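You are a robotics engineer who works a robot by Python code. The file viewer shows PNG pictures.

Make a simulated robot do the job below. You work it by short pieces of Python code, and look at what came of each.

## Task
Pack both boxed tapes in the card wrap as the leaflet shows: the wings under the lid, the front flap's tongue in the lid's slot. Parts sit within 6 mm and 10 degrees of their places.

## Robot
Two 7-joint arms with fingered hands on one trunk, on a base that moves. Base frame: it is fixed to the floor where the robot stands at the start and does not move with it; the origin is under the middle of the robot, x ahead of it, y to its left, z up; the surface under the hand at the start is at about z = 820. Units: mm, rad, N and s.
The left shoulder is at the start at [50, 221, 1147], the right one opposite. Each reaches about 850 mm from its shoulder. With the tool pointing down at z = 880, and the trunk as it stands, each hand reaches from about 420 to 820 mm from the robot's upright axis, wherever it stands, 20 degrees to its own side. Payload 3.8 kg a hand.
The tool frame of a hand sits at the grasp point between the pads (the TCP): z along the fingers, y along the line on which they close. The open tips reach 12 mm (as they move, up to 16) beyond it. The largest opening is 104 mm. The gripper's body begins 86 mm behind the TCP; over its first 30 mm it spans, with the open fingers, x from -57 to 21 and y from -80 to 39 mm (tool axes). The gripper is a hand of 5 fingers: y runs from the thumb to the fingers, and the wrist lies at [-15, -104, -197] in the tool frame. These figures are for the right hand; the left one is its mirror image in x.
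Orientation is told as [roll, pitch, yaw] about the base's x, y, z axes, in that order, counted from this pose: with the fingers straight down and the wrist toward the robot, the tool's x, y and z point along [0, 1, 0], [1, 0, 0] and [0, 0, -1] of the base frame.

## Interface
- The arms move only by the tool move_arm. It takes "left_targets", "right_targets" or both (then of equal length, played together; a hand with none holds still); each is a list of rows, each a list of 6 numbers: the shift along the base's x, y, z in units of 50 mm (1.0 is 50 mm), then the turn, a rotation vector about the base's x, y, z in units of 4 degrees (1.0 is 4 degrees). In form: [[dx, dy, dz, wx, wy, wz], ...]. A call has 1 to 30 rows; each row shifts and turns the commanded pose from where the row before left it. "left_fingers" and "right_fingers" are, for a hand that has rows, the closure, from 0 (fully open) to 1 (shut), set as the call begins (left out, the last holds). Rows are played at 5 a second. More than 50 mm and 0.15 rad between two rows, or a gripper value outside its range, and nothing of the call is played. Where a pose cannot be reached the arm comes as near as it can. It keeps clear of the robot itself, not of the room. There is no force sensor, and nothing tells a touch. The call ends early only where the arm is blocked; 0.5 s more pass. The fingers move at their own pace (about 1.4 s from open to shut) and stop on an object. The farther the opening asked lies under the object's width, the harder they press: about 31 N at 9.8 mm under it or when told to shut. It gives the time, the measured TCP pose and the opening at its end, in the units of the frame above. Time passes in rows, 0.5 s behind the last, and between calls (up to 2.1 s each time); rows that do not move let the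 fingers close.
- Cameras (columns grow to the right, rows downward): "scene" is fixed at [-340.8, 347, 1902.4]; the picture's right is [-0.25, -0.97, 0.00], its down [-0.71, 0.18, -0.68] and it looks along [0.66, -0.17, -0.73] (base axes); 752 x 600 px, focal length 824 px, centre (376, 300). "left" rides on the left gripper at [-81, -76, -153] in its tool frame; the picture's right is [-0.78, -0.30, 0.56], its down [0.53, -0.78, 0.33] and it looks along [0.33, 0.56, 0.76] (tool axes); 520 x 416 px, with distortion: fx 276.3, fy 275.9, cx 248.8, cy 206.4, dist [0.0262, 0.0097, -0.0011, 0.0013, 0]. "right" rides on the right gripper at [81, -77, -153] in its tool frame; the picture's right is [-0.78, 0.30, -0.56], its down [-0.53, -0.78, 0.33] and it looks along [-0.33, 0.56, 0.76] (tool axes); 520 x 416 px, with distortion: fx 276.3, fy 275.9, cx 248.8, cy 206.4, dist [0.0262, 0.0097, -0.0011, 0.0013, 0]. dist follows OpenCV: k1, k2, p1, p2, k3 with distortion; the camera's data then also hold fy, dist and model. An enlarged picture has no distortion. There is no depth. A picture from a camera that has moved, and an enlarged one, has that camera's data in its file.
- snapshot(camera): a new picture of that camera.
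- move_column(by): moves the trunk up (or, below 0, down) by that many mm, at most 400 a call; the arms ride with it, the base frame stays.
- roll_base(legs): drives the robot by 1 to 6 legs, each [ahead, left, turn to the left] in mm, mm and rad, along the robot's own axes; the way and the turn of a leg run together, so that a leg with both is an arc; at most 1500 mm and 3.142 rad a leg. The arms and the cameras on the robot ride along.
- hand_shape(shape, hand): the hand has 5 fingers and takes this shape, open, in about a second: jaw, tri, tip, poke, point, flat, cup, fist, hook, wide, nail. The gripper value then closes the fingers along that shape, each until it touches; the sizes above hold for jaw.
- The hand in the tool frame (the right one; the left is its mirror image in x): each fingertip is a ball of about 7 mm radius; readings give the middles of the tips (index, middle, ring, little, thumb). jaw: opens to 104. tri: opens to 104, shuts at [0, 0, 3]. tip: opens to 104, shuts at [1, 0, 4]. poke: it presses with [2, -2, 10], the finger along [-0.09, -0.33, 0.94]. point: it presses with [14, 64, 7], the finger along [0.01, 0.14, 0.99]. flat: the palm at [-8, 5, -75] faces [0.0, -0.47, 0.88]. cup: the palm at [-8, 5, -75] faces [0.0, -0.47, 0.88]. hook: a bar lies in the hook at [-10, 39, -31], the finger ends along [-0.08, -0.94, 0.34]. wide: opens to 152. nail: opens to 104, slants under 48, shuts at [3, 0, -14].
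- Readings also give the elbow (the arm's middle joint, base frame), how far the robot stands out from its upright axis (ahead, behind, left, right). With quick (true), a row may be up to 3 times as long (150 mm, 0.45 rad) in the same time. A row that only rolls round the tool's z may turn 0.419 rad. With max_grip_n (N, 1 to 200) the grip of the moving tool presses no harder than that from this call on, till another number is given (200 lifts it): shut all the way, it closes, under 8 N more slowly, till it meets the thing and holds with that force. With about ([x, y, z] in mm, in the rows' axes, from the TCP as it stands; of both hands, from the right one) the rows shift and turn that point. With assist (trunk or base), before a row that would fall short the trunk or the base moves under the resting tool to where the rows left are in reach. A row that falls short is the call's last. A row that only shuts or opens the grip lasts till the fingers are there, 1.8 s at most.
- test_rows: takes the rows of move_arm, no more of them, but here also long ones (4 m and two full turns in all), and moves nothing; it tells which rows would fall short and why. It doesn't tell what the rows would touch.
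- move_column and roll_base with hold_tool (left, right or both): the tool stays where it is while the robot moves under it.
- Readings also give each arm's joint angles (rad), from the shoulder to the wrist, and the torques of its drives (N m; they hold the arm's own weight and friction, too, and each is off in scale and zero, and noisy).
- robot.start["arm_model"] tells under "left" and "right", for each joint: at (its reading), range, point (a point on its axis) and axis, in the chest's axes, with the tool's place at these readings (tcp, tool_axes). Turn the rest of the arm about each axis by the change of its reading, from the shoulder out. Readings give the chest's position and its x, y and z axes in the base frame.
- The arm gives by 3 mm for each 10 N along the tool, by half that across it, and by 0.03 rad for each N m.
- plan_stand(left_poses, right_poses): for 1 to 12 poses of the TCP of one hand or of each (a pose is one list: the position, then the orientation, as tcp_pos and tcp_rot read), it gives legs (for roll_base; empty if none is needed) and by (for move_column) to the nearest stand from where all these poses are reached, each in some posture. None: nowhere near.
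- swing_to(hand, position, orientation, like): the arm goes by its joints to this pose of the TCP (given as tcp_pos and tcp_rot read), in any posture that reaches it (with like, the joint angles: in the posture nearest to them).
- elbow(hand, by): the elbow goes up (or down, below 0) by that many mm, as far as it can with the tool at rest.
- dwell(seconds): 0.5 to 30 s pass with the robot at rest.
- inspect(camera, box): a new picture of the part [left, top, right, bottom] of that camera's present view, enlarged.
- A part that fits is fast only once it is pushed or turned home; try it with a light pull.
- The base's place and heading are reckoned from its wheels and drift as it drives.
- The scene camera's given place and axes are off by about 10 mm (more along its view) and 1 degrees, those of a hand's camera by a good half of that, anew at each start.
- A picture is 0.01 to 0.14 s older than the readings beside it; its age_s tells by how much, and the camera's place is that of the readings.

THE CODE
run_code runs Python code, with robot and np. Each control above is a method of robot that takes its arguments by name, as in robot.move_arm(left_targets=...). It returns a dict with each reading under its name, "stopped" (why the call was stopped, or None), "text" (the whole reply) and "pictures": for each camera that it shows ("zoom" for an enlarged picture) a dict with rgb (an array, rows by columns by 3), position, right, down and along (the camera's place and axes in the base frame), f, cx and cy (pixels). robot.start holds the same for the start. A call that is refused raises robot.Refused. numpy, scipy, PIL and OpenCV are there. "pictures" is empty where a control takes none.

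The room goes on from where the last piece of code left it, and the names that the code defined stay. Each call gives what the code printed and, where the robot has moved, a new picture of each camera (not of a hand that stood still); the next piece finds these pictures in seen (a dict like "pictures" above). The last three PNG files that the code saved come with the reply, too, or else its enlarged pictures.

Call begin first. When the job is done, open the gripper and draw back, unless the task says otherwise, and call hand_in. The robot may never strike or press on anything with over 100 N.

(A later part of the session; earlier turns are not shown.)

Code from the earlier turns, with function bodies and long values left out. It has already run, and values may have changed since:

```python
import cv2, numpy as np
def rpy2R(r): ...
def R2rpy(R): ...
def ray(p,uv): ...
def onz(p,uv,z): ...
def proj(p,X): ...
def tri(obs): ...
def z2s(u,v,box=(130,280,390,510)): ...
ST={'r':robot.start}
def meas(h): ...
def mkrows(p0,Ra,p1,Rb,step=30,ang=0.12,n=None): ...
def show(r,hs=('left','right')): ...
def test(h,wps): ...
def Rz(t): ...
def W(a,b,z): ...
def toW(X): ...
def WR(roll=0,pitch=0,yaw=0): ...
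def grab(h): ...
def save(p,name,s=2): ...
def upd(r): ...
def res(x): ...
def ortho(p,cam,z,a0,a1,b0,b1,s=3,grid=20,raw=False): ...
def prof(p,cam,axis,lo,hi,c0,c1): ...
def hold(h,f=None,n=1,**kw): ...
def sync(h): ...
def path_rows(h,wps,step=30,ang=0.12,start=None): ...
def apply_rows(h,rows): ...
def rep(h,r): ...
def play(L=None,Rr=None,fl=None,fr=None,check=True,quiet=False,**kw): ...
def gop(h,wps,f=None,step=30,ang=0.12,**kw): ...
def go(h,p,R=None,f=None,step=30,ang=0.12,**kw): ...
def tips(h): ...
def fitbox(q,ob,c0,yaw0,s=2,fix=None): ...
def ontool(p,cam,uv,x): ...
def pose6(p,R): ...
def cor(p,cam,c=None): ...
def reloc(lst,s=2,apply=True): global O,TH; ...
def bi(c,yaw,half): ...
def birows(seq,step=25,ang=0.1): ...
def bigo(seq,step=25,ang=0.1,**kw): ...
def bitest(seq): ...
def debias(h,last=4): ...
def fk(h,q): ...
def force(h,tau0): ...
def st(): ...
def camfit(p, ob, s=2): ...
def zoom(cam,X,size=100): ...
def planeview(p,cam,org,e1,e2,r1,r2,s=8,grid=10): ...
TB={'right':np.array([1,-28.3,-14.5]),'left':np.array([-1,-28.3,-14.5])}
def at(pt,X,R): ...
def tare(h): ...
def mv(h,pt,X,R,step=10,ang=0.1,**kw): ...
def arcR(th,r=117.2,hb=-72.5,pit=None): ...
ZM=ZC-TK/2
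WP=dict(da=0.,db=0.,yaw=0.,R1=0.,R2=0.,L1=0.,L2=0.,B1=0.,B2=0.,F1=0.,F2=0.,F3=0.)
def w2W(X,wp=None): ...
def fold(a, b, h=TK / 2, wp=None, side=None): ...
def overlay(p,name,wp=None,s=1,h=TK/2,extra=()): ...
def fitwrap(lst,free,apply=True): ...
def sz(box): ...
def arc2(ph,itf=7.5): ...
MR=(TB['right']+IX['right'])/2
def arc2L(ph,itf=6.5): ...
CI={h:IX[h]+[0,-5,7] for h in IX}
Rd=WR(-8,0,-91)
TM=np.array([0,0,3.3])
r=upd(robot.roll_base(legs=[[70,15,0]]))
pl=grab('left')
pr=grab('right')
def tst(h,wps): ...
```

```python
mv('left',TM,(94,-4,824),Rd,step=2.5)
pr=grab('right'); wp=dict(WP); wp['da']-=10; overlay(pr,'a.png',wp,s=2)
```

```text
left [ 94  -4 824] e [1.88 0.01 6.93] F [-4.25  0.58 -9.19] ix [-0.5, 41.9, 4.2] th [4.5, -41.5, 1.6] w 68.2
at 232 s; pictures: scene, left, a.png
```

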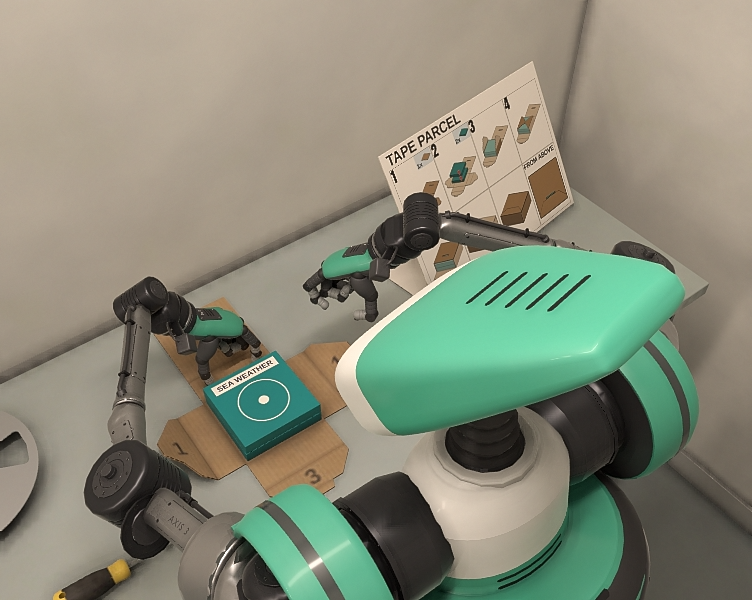

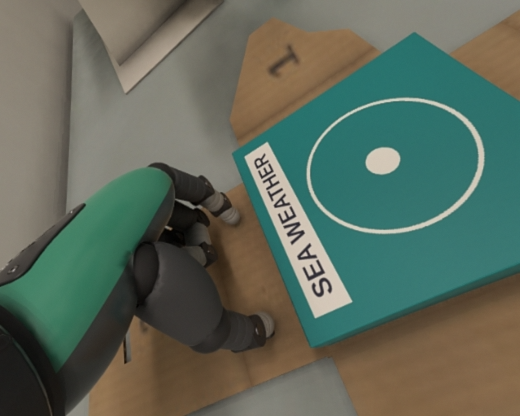

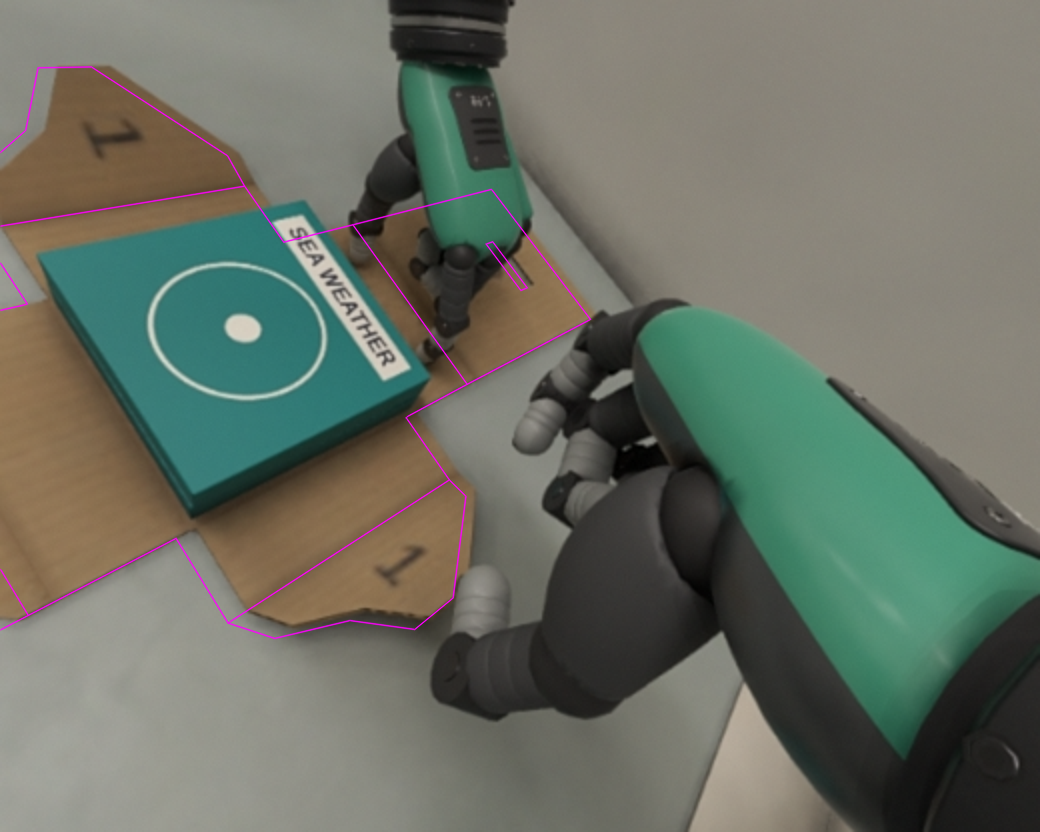

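```python
mv('left',TM,(112,-4,840),Rd,step=4)
hold('left',0.0); print(ST['r']['left_fingertips']); tare('left')
mv('left',TM,(112,-4,822),Rd,step=3)
mv('left',TM,(98,-4,822),Rd,step=2.5)
pr=grab('right'); wp=dict(WP); wp['da']-=10; overlay(pr,'a.png',wp,s=2)
```

```text
left [112  -4 840] e [ 0.02 -0.08  0.93] F [-0.35 -0.22  0.36] ix [-0.3, 43.0, 4.0] th [0.2, -43.9, 3.4] w 73.6
[[0.4, 57.7, 1.2], [9.2, -3.9, -47.5], [24.5, -6.9, -56.3], [36.0, -8.0, -62.6], [-0.1, -60.6, 1.6]]
left [112  -4 822] e [ 0.15 -0.03  4.03] F [-1.53  0.32 -5.44] ix [0.4, 57.7, 1.2] th [-0.1, -60.6, 1.6] w 90.3
left [ 98  -4 822] e [ 2.95 -0.83  5.83] F [ -5.84   2.   -10.71] ix [0.1, 50.6, 4.0] th [-1.3, -56.6, 2.1] w 89.6
at 244 s; pictures: scene, left, a.png
```

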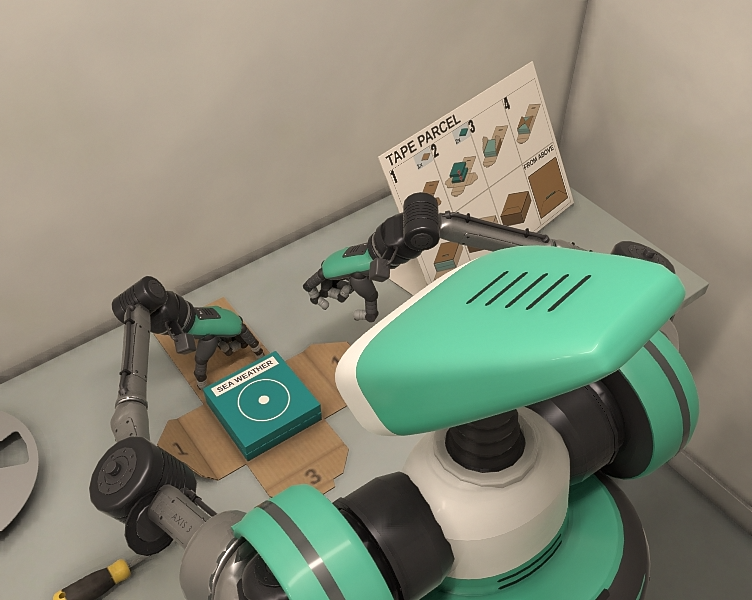

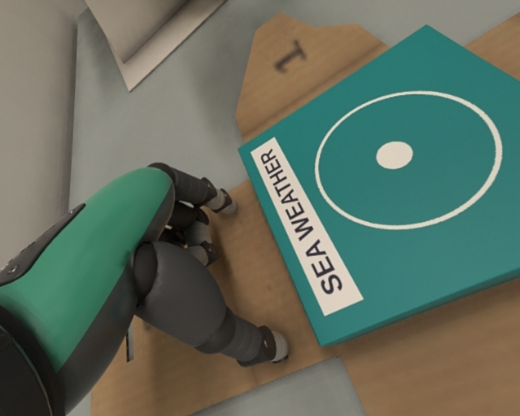

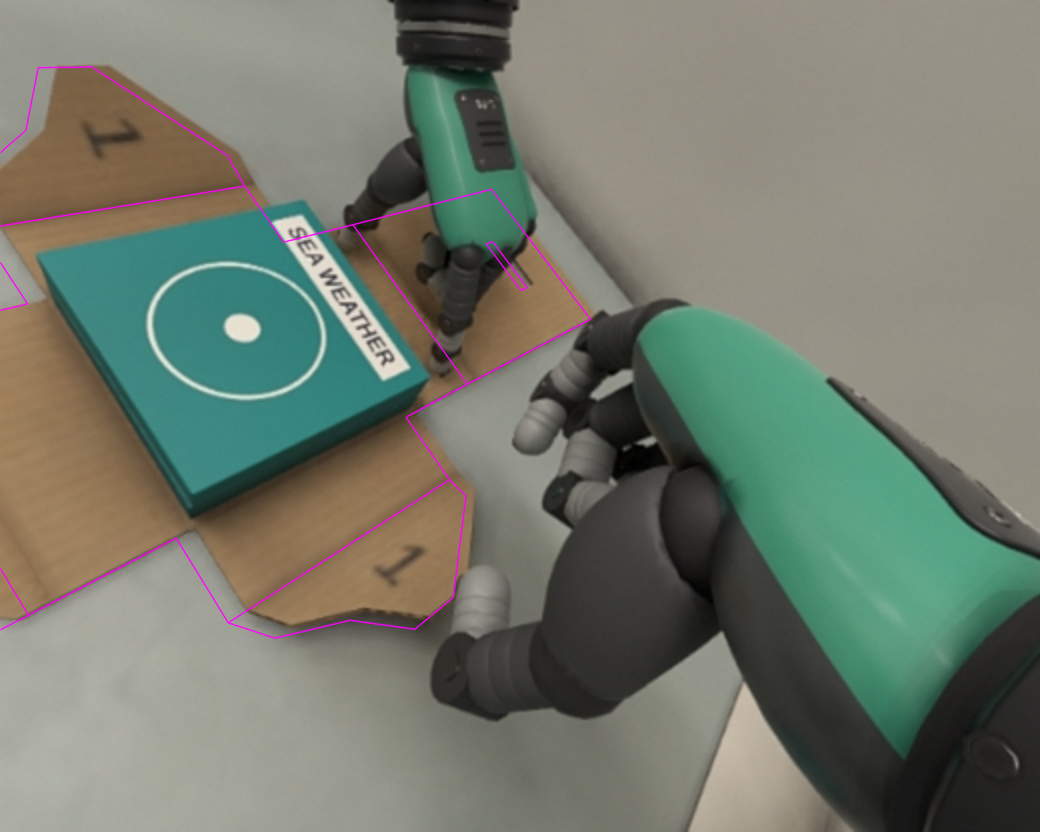

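```python
mv('left',TM,(112,-4,900),Rd,step=10)
Rq=WR(0,5,-1)
gop('left',[(W(130,10,930),WR(0,0,-40)),(W(190,-5,900),Rq)],step=20)
upd(robot.hand_shape(shape='nail',hand='left')); hold('left',0.6); print(ST['r']['left_fingertips'])
WP['da']-=1
s_=fold(224,-2.3); print(s_)
mv('left',CI['left'],(s_[0],s_[1],835),Rq,step=10); tare('left')
for z in(826,823,820,817): mv('left',CI['left'],(s_[0],s_[1],z),Rq,step=3)
zoom('left',s_,110); zoom('right',s_,110);
```

```text
left [112  -4 900] e [2.99 1.05 1.23] F [0.65 0.   0.31] ix [0.1, 55.5, 4.7] th [0.4, -58.5, 1.8] w 94.1
t 251.2 stop None left W [191.85  -1.49 903.7 ] e [1.85 3.51 3.7 ] er [-0.   -0.02  0.2 ] w 94.1 q [ 1.47  0.28 -1.28  1.12  0.86 -1.28  0.84]
[[-0.7, 27.9, -13.6], [9.2, -3.9, -47.5], [24.5, -6.9, -56.3], [36.0, -8.0, -62.6], [-1.3, -29.3, -15.3]]
[221.8   -6.66 822.5 ]
left [221.8   -6.66 835.  ] e [0.13 2.22 0.53] F [ 6.78 -1.64 -2.84] ix [-0.7, 27.9, -13.6] th [-1.3, -29.3, -15.3] w 42.2
left [221.8   -6.66 826.  ] e [0.22 2.94 0.83] F [ 0.96 -0.73 -0.61] ix [-0.7, 27.9, -13.6] th [-1.3, -29.3, -15.3] w 42.2
left [221.8   -6.66 823.  ] e [1.2  0.89 0.43] F [ 0.63 -0.64 -0.91] ix [-0.7, 27.9, -13.6] th [-1.3, -29.3, -15.3] w 42.2
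left [221.8   -6.66 820.  ] e [ 1.28 -0.44  3.73] F [ 0.33 -0.48 -4.16] ix [-0.7, 27.9, -13.6] th [-1.3, -29.3, -15.3] w 42.6
left [221.8   -6.66 817.  ] e [2.72 1.66 5.23] F [-3.29 -0.34 -5.81] ix [-1.2, 28.2, -15.1] th [-1.3, -29.3, -15.3] w 43.3
at 258 s; pictures: scene, left, 452_zoom.png, 454_zoom.png
```

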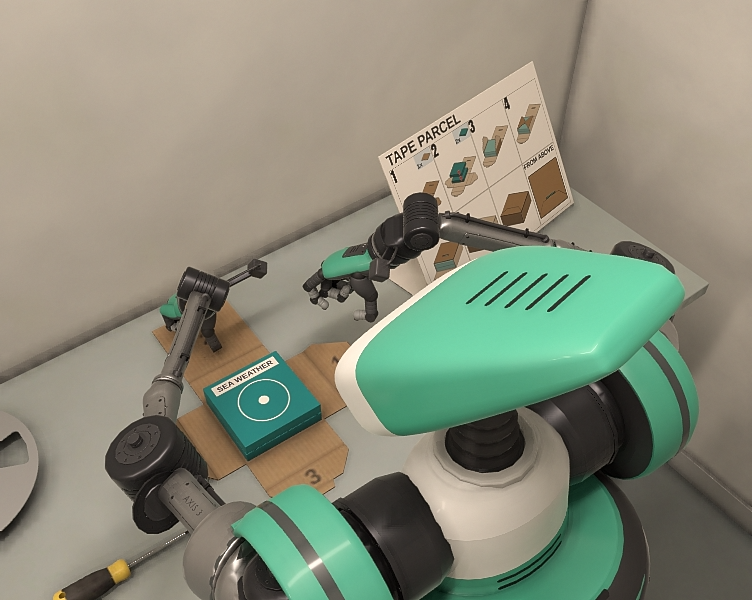

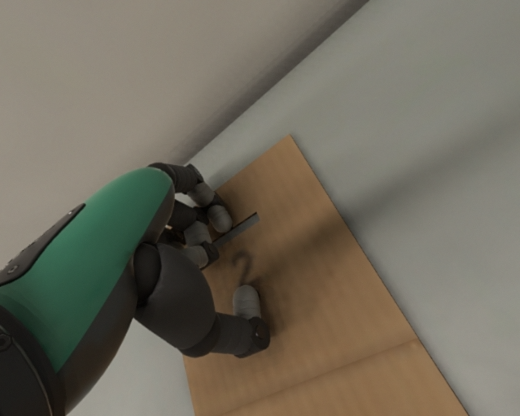

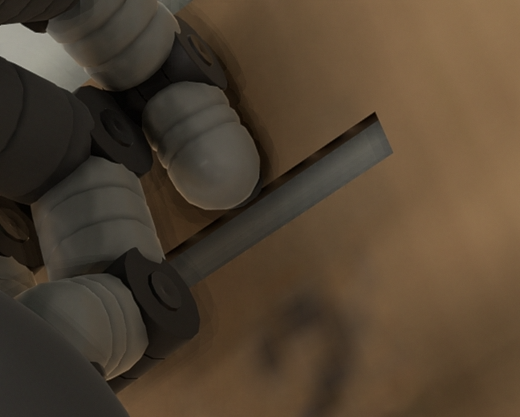

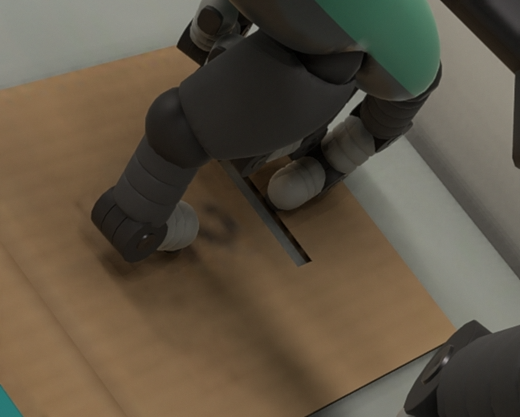

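```python
mv('left',CI['left'],(s_[0]-10,s_[1],818),WR(0,7,-1),step=2); zoom('left',s_-[8,0,0],110)
mv('left',CI['left'],(s_[0]-22,s_[1],818),WR(0,7,-1),step=2); zoom('left',s_-[18,0,0],110)
pr=grab('right'); wp=dict(WP); wp['da']-=10; overlay(pr,'a.png',wp,s=2)
```

```text
left [211.8   -6.66 818.  ] e [ 3.21 -0.66  5.93] F [-4.57 -0.07 -7.86] ix [-0.7, 27.8, -12.4] th [-1.3, -29.3, -15.3] w 42.6
left [199.8   -6.66 818.  ] e [2.81 0.57 3.63] F [-6.72  1.24 -4.27] ix [-0.8, 28.2, -14.0] th [-1.3, -29.3, -15.3] w 42.5
at 262 s; pictures: scene, left, a.png
```

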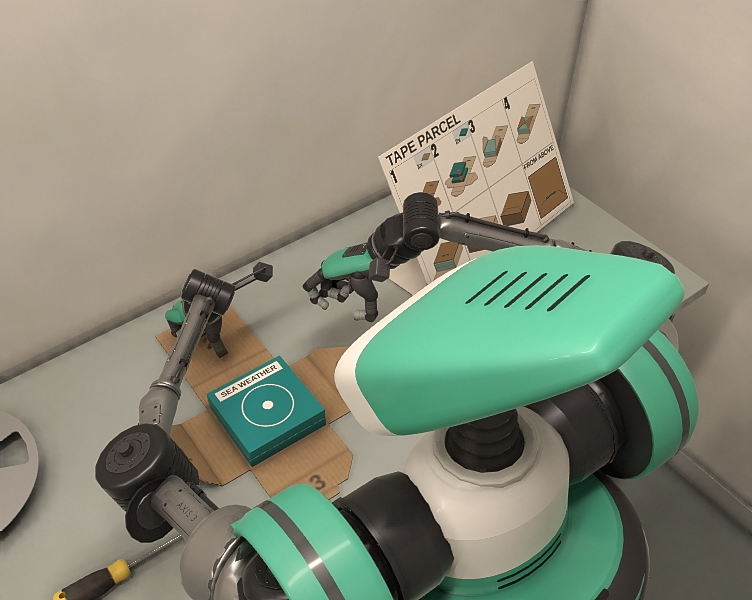

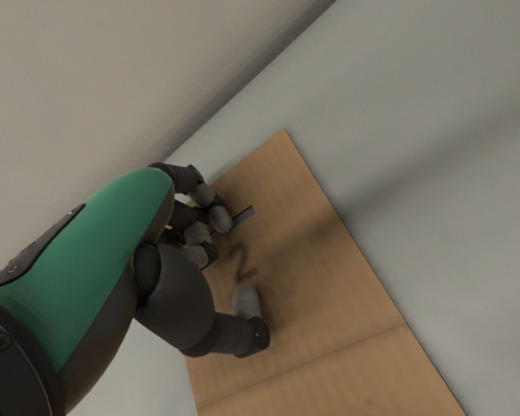

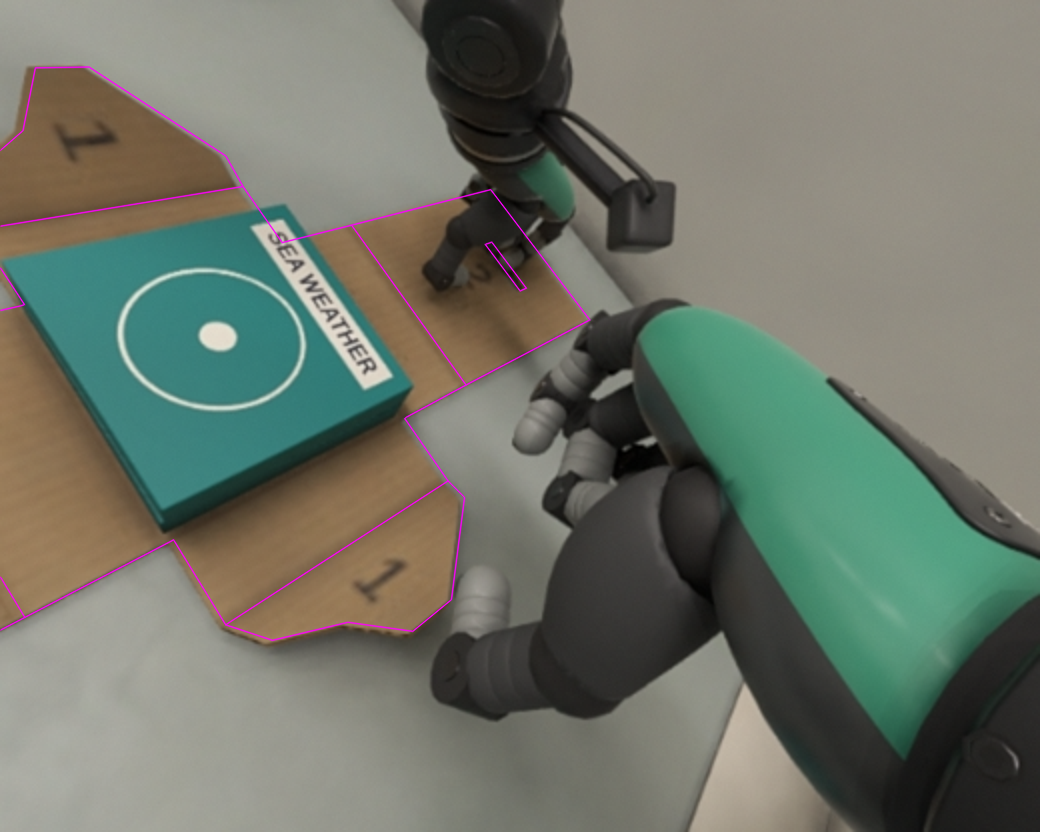

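```python
mv('left',CI['left'],(s_[0]-38,s_[1]+.3,818),WR(0,7,-1),step=2)
mv('left',CI['left'],(s_[0]-35,s_[1]+.3,822),WR(0,7,-1),step=2)
mv('left',CI['left'],(s_[0]-35,s_[1],860),WR(0,5,-1),step=8)
gop('left',[(W(120,60,950),WR(0,0,-30)),(W(-10,150,950),WR(0,0,-60))],step=25)
WP['da']-=28.5
pl=grab('left');pr=grab('right'); overlay(pl,'a.png',s=2); Z=sz([135,290,385,505]); overlay(Z,'b.png')
```

```text
left [183.8   -6.36 818.  ] e [1.9  1.88 5.13] F [-5.34  0.95 -6.72] ix [-0.8, 28.2, -14.0] th [-1.3, -29.3, -15.3] w 42.3
left [186.8   -6.36 822.  ] e [-0.44  2.14  1.63] F [-0.5  -0.33 -0.35] ix [-1.5, 26.9, -13.1] th [-1.3, -29.3, -15.3] w 41.3
left [186.8   -6.66 860.  ] e [1.98 0.59 1.13] F [ 0.55 -0.69  0.42] ix [-1.1, 27.9, -14.3] th [-1.3, -29.3, -15.3] w 42.4
t 269.1 stop None left W [ -9.19 149.07 950.4 ] e [ 0.81 -0.93  0.4 ] er [ 0.16 -0.17 -0.16] w 42.4 q [ 1.28  1.24 -1.08  2.02  1.67 -1.08 -0.33]
at 269 s; pictures: scene, left, a.png, b.png
```

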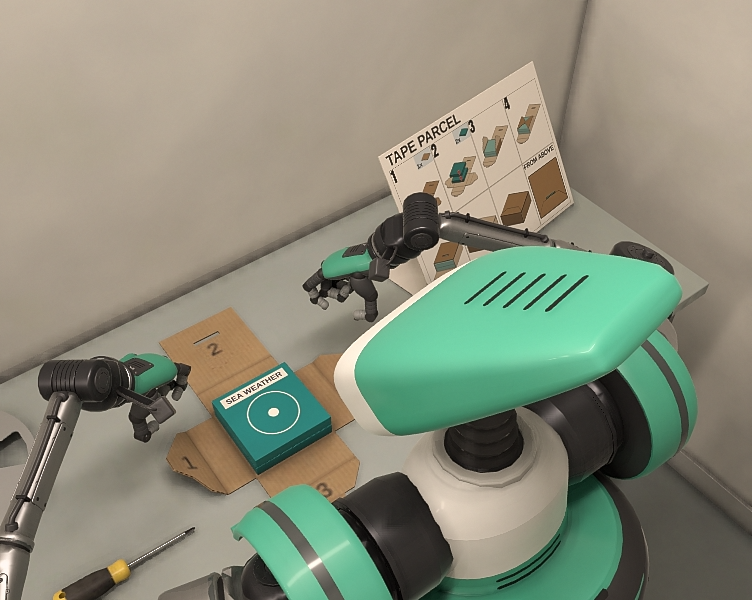

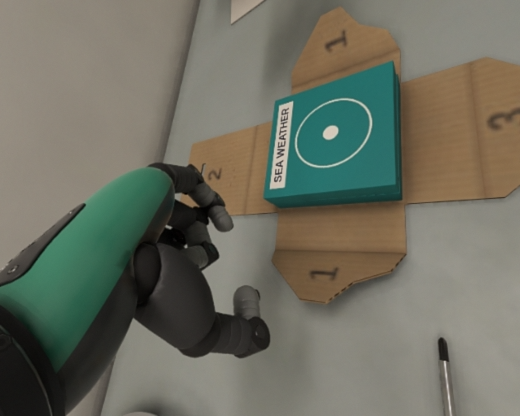

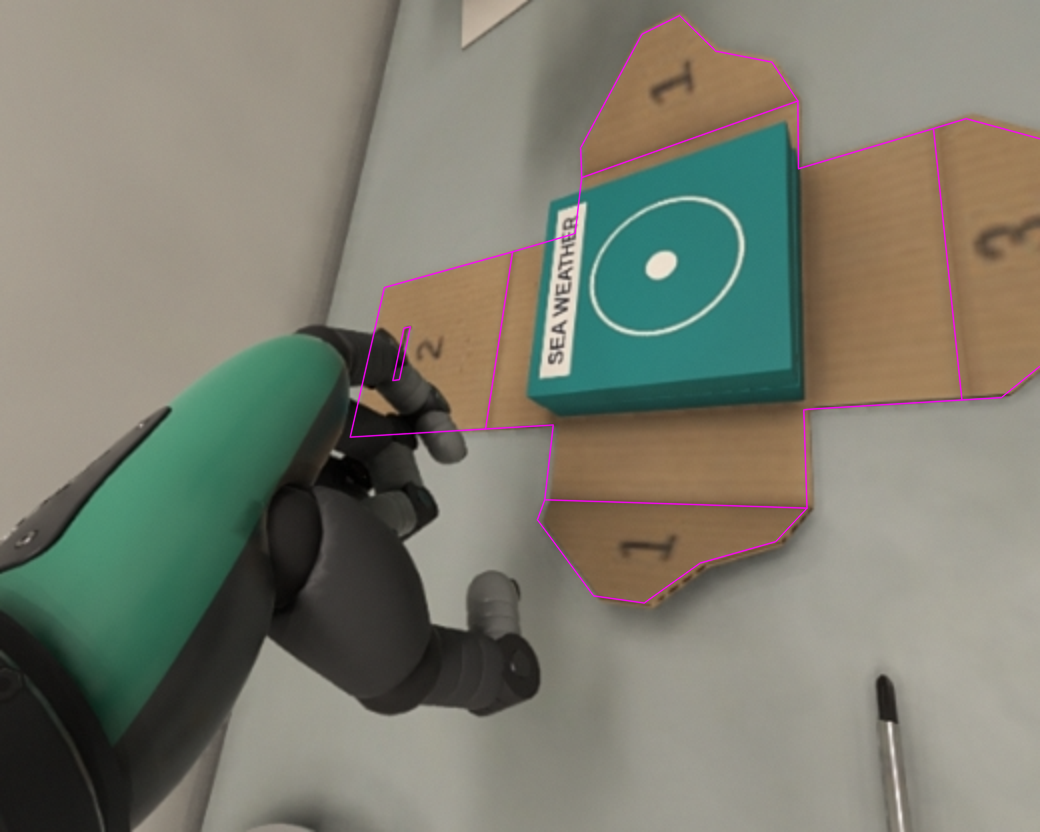

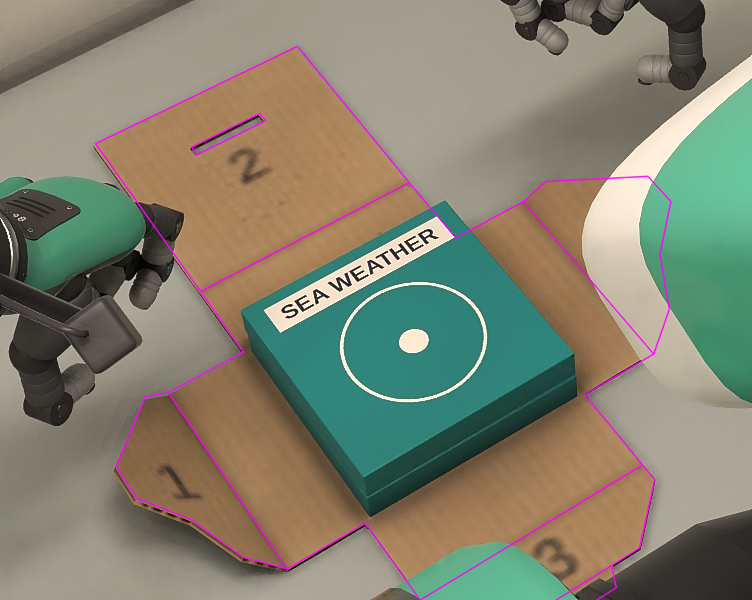

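```python
WP['da']-=0.6
fitbox(cor(Z,'scene'),dict(FL=(242,312),FR=(445,201),NL=(364,480),NR=(575,355),c=(413.5,341)),[-28,0,861],0,s=1,fix=860.9); print('base centre',w2W([3.2,-2.9,0]))
def U(u,v,z): return w2W([3.2+u,-2.9+v,z])
def toU(X): 
    c=w2W([3.2,-2.9,0]); return (np.array(X)-c)@Rz(np.radians(WP['yaw']))
def UR(r=0,p=0,y=0): return WR(r,p,y+WP['yaw'])
def wingpt(sg,th,ph,s,u=0,off=8.85):
    t=np.radians(th); ps=np.radians(th+ph)
    v=71.4+47.7*np.cos(t)+s*np.cos(ps)+off*np.sin(ps); z=ZM+47.7*np.sin(t)+s*np.sin(ps)-off*np.cos(ps)
    return U(u,sg*v,z)
RL=UR(0,-15,-90)
gop('left',[at(TB['left'],U(0,205,930),RL),at(TB['left'],U(0,200,848),RL)],step=20); tare('left')
mv('left',TB['left'],wingpt(1,0,38,54),RL,step=5)
zoom('scene',wingpt(1,0,38,54),125)
for th in(15,30,45,60,75,88):
    mv('left',TB['left'],wingpt(1,th,46,54),RL,step=5)
Z=sz([135,290,385,505]); WP.update(L1=88,L2=48); overlay(Z,'b.png'); pr=grab('right'); overlay(pr,'a.png',s=2)
```

```text
box [-27.44  -2.77 860.91] [-0.04 -0.02 -0.59] res [-0.9  -0.43  0.03  0.51  0.26 -1.5  -0.33 -0.22  0.92  1.79  0.03 -0.33 -0.18]
base centre [-28.07  -2.86   0.  ]
t 271.7 stop None left W [-24.67 167.67 842.4 ] e [-0.96  1.68  1.08] er [-0.07 -0.28 -0.06] w 42.4 q [ 0.98  1.16 -1.07  1.66  2.19 -1.12 -1.42]
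left [-24.74 164.2  847.42] e [-1.35 -0.27  0.16] F [ 1.01 -1.82 -1.4 ] ix [-1.1, 27.9, -14.3] th [-1.3, -29.3, -15.3] w 42.4
left [-25.06 148.5  876.43] e [-2.2   1.91  0.55] F [ 2.35 -3.91 -0.36] ix [-1.1, 27.9, -14.3] th [-1.3, -29.3, -15.3] w 41.9
left [-25.4  131.47 895.25] e [-0.37  1.92  1.33] F [ 2.23 -3.42  0.93] ix [-1.1, 27.9, -14.3] th [-1.3, -29.3, -15.3] w 42.4
left [-25.82 110.15 909.03] e [ 0.45  1.58 -1.54] F [ 3.92 -5.38 -0.83] ix [-1.1, 27.9, -14.3] th [-1.9, -29.1, -15.0] w 42.4
left [-26.3   85.99 916.81] e [-0.18  0.26 -1.43] F [ 4.09 -6.43 -1.1 ] ix [-1.1, 27.9, -14.3] th [-3.4, -29.1, -14.6] w 42.4
left [-26.81  60.64 918.07] e [-0.56  1.66  0.21] F [ 4.25 -8.15 -0.51] ix [-1.1, 27.9, -14.3] th [-1.9, -28.7, -15.5] w 42.1
left [-27.24  39.05 913.81] e [ 0.8  -0.48  0.87] F [ 4.64 -9.49 -2.37] ix [-1.1, 27.9, -14.3] th [-1.9, -28.7, -15.5] w 42.0
at 284 s; pictures: scene, left, b.png, a.png
```

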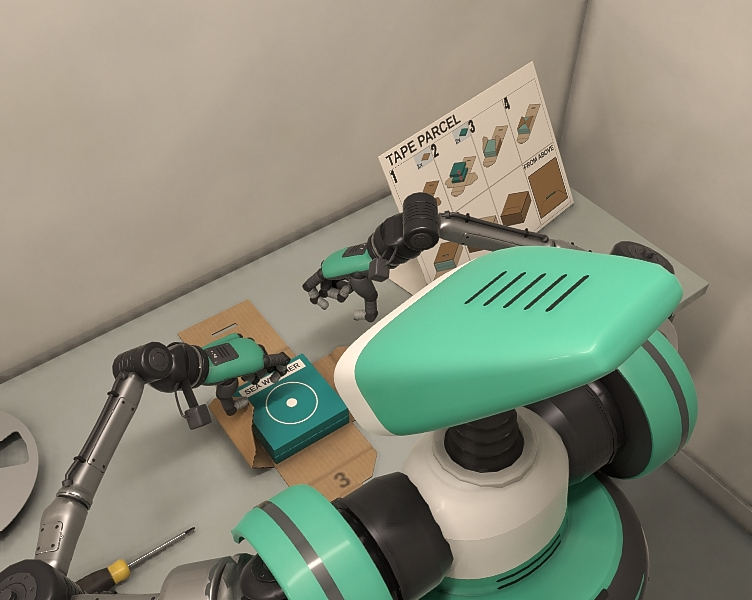

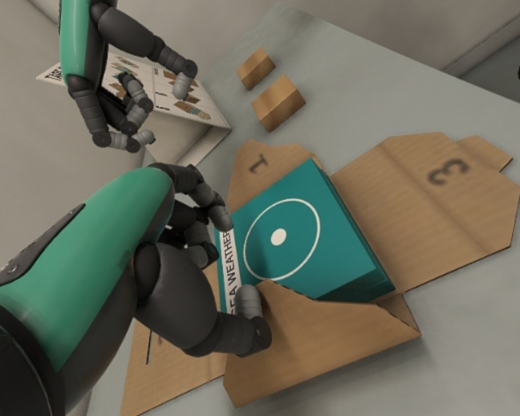

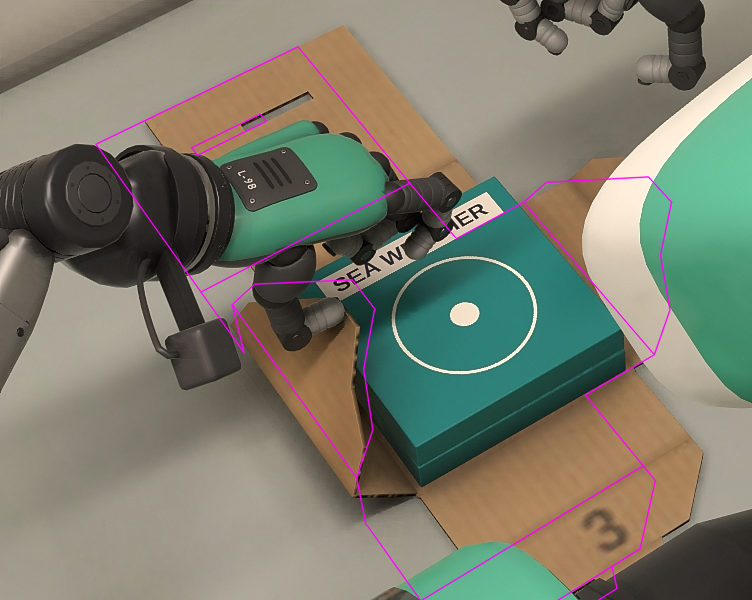

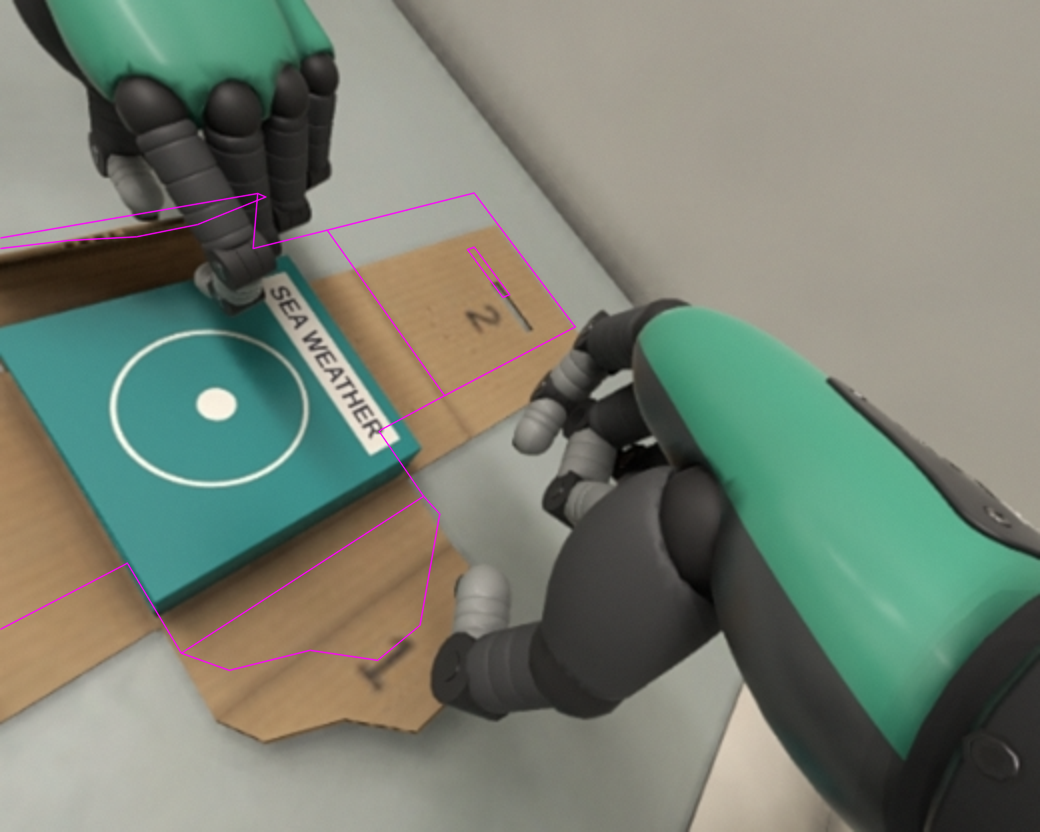

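```python
pl=grab('left')
WP.update(db=-37,L1=50,L2=60)
fitwrap([(Z,1,dict(lidR=(345,25),lidL=(146,123),slotFL=(242,126),slotFR=(308,91),bNL=(417,495),bNR=(639,364),f_a=(702,453),f_b=(690,520),wL_f=(358,493))),
 (pr,2,dict(bNR=(160,629),wR_f=(217,719),wR_e=(265,741),wR_c=(415,731),lidL=(493,227),bFR=(415,468))),
 (pl,1,{'bNL':(402,293),'wL_f-':(419,336),'wL_cF-':(236,407),'wL_c-':(266,280),'f_d':(511,246),'f_a':(384,138),'t_b':(480,136),'t_c':(513,160)})],['da','db','yaw','L1','L2','R2'])
fitbox(cor(Z,'scene'),dict(FR=(496,177),NL=(415,450),NR=(624,328),c=(463.5,314)),[-28,-40,861],0,s=1,fix=860.9); print('base centre',w2W([3.2,-2.9,0]))
overlay(Z,'b.png'); overlay(pl,'a.png',s=2)
```

```text
{'da': -34.1, 'db': -32.1, 'yaw': -1.3, 'L1': 42.3, 'L2': 84.7, 'R2': 39.2} res mm [-0.6  1.3 -0.5 -0.4 -1.1  0.1 -0.1  1.3  0.7  0.9 -2.5  3.4  1.4  0.5  0.2  0.7 -0.3  2.  -1.4 -0.9 -2.7  0.7 -1.3  0.3 -0.3  0.2  1.6 -3.2 -5.5  5.7 -1.5
  0.8  0.7 -0.7 -2.3  0.9 -0.8 -0.3 -3.   0.6  4.2 -0.1 -6.4  0.8 -2.7 -0.8]
box [-28.4  -35.52 860.92] [-0.05 -0.01 -1.42] res [-0.99  0.05  0.31 -2.16 -0.67  1.01  1.29  1.37  0.08 -0.43 -0.12]
base centre [-30.91 -35.05   0.  ]
at 284 s; pictures: b.png, a.png
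```

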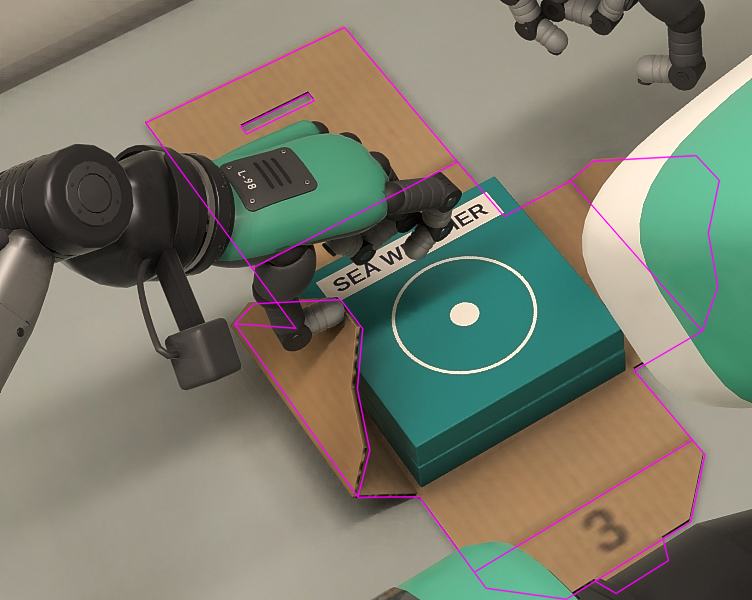

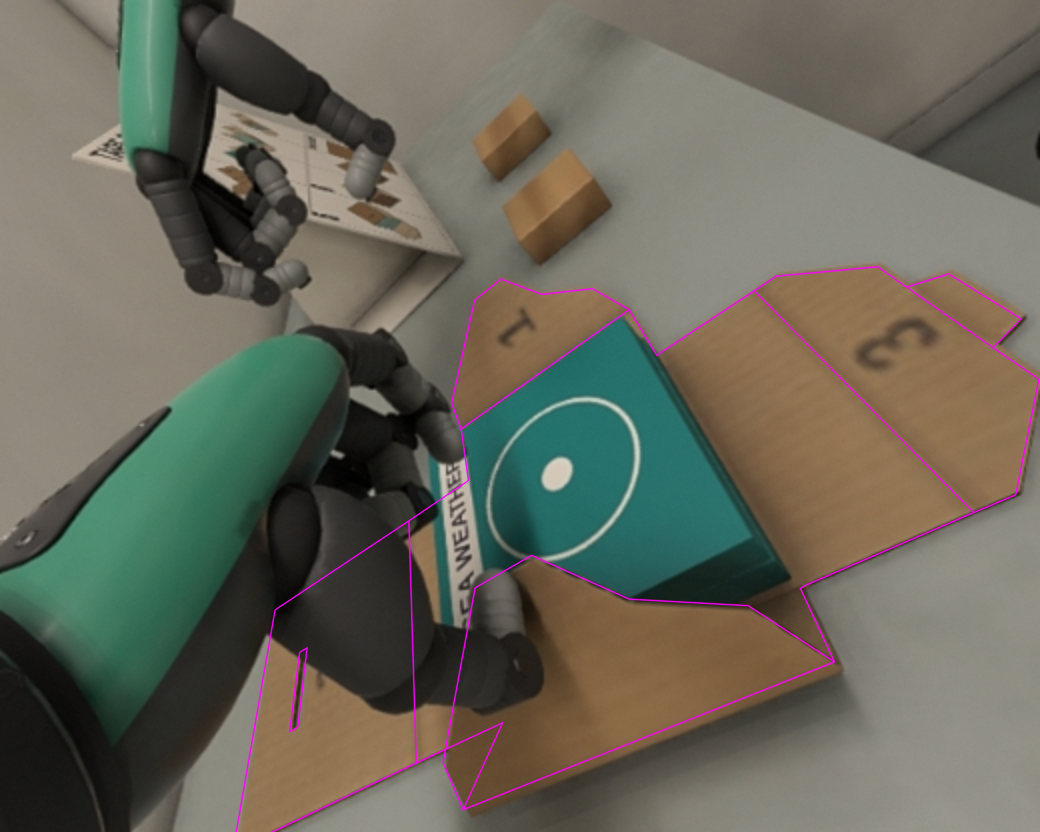

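```python
gop('left',[at(TB['left'],U(0,110,912),RL),at(TB['left'],U(0,150,897),RL),at(TB['left'],U(0,180,890),RL),at(TB['left'],U(0,190,940),RL)],step=6)
gop('left',[(W(*U(0,190,960)),UR(-25,0,-30)),(W(*U(0,185,940)),UR(-35,0,0))],step=25)
upd(robot.hand_shape(shape='tip',hand='left')); hold('left',0.55); print(ST['r']['left_fingertips'])
Rh=UR(25,0,0)
gop('right',[at(MR,U(0,-35,920),Rh),at(MR,U(0,-35,880),Rh)],step=15); tare('right')
WP.update(L1=12,L2=55); Z=sz([135,290,385,505]); overlay(Z,'b.png'); pr=grab('right'); overlay(pr,'a.png',s=2); pl=grab('left'); overlay(pl,'c.png',s=2)
```

```text
t 290.4 stop None left W [-25.34 122.68 932.3 ] e [ 0.88 -1.12 -1.02] er [-0.02 -0.39 -0.08] w 42.1 q [ 1.13  1.16 -1.03  1.82  2.15 -1.15 -1.14]
t 294.3 stop None left W [-26.15 147.99 941.6 ] e [ 0.57 -1.91  1.6 ] er [ 0.16 -0.12 -0.13] w 42.1 q [ 1.09  1.55 -1.13  2.27  1.33 -0.59  1.  ]
[[-0.7, 29.9, 4.2], [9.2, -3.9, -47.5], [24.7, -7.1, -55.5], [36.0, -8.0, -62.6], [-0.1, -32.0, 3.3]]
t 299.3 stop None right W [-32.72 -65.82 867.8 ] e [-1.63 -0.88  1.14] er [-0.08 -0.17  0.21] w 41.5 q [ 0.78  0.78 -0.99  2.23  0.51 -1.21  1.36]
at 299 s; pictures: scene, right, left, b.png, a.png, c.png
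```

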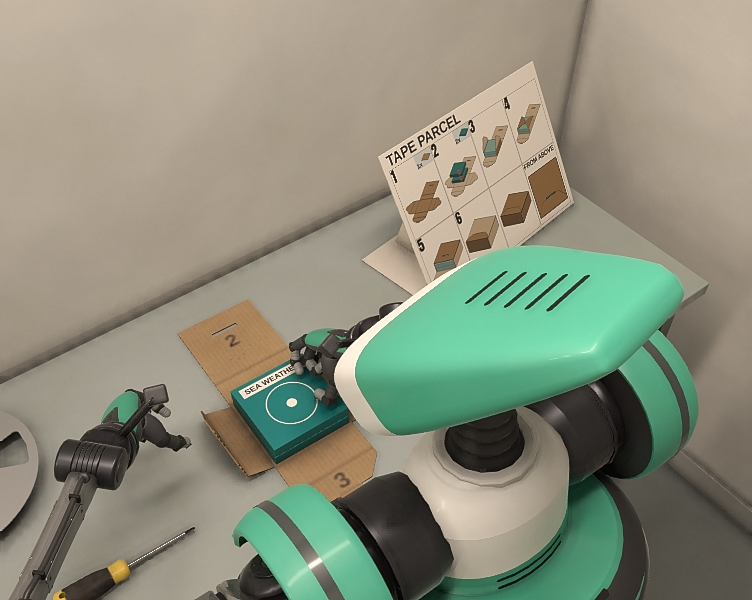

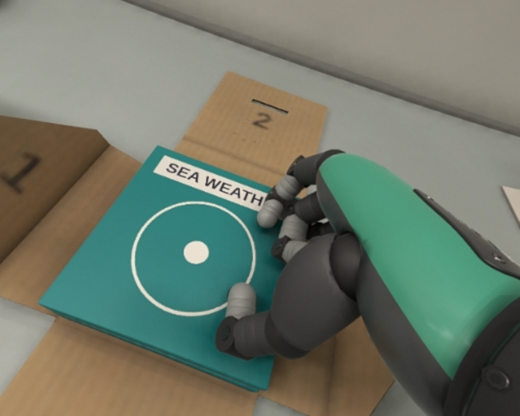

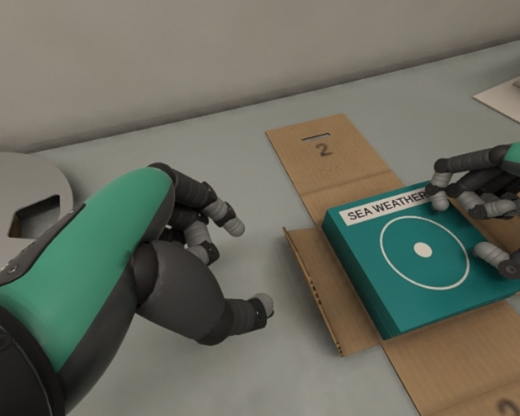

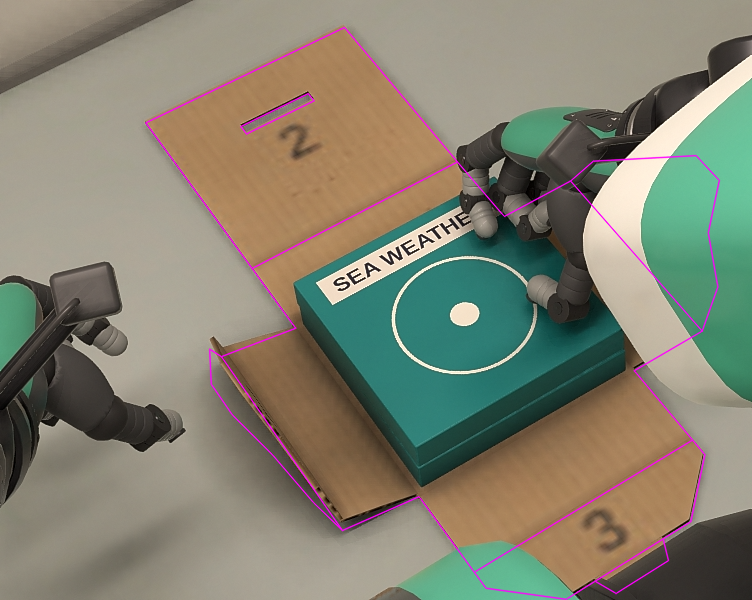

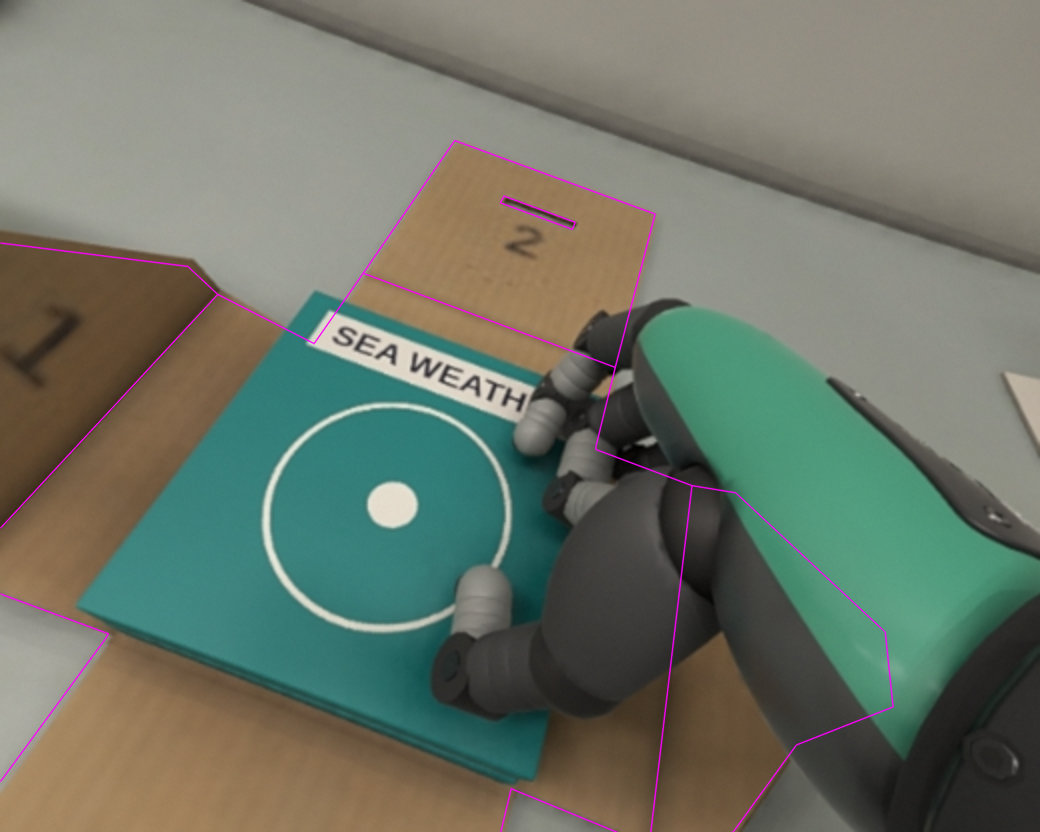

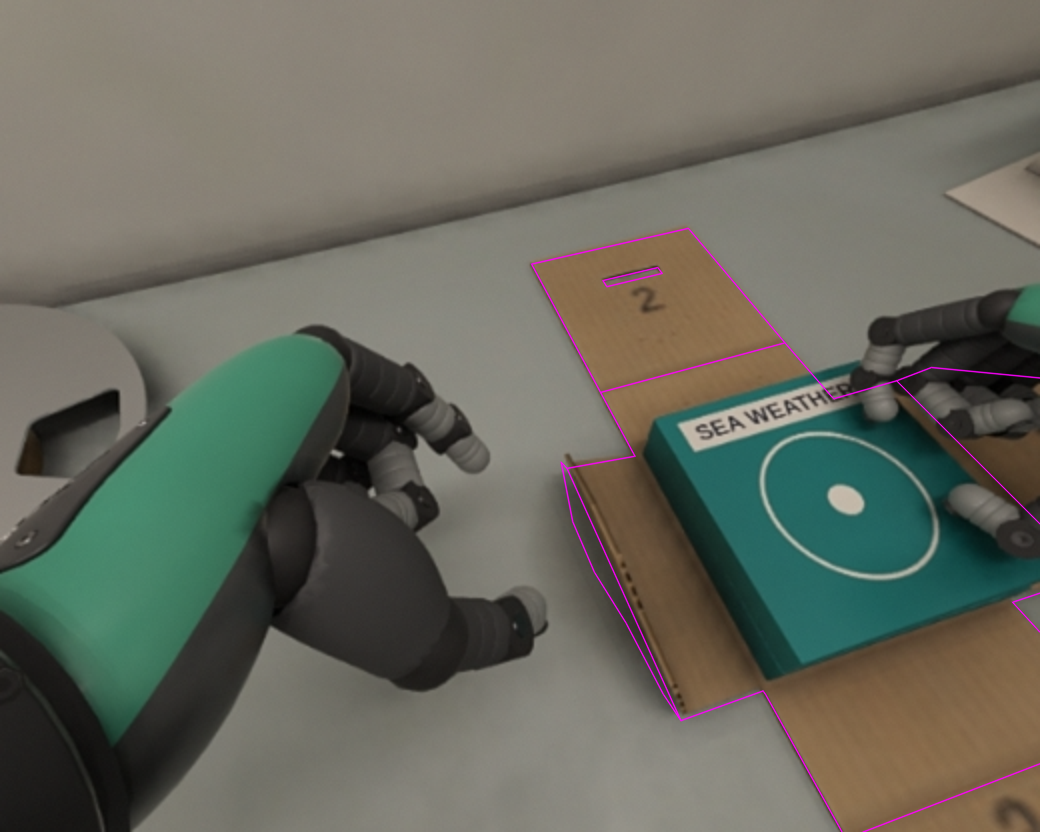

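```python
mv('right',MR,U(0,-35,858),Rh,step=4)
RL2=UR(-35,0,0); TM=np.array([0,0,3.6])
gop('left',[at(TM,wingpt(1,18,59,25,off=30)+[0,0,30],RL2),at(TM,wingpt(1,18,59,25,off=18),RL2)],step=12); tare('left')
for th in(20,35,50,65,78,90):
    mv('left',TM,wingpt(1,th,64,25,off=9.5),RL2,step=4)
WP.update(L1=90,L2=64); Z=sz([135,290,385,505]); overlay(Z,'b.png'); pl=grab('left'); overlay(pl,'c.png',s=2)
```

```text
right [-31.71 -70.04 858.  ] e [-1.19 -1.39 11.14] F [  5.81   5.17 -22.11] ix [2.6, 28.0, -14.5] th [3.3, -28.0, -14.8] w 42.4
t 303.4 stop None left W [-29.04 105.46 860.7 ] e [-1.35 -1.45  1.55] er [ 0.16 -0.23 -0.13] w 45.7 q [ 1.06  1.37 -1.33  2.23  0.86 -0.51  1.33]
left [-28.    93.2  861.33] e [-0.54 -0.35 -1.38] F [ 2.94 -2.21 -1.12] ix [-0.7, 29.9, 4.2] th [-0.1, -32.0, 3.3] w 45.7
left [-28.28  80.87 874.69] e [ 0.27 -0.61  1.46] F [ 2.9  -3.43 -1.5 ] ix [-0.5, 30.7, 3.4] th [0.9, -31.5, 3.1] w 47.8
left [-28.63  65.5  884.39] e [ 0.2  -1.13  0.66] F [ 3.23 -5.08 -2.48] ix [-0.3, 29.9, 4.4] th [-1.3, -30.5, 1.9] w 46.4
left [-29.02  48.14 889.79] e [ 0.98 -0.33 -0.84] F [ 3.6  -5.68 -2.  ] ix [-0.3, 29.9, 4.4] th [-0.3, -31.3, 2.9] w 46.8
left [-29.38  32.4  890.69] e [-0.94 -2.3  -0.03] F [ 1.74 -3.68 -1.38] ix [-0.3, 29.9, 4.4] th [0.2, -31.3, 2.9] w 46.0
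left [-29.71  18.03 888.35] e [-0.03 -0.67  0.2 ] F [ 3.   -5.65 -3.16] ix [-0.3, 29.9, 4.4] th [0.2, -31.3, 2.9] w 46.7
at 312 s; pictures: scene, right, left, b.png, c.png
```

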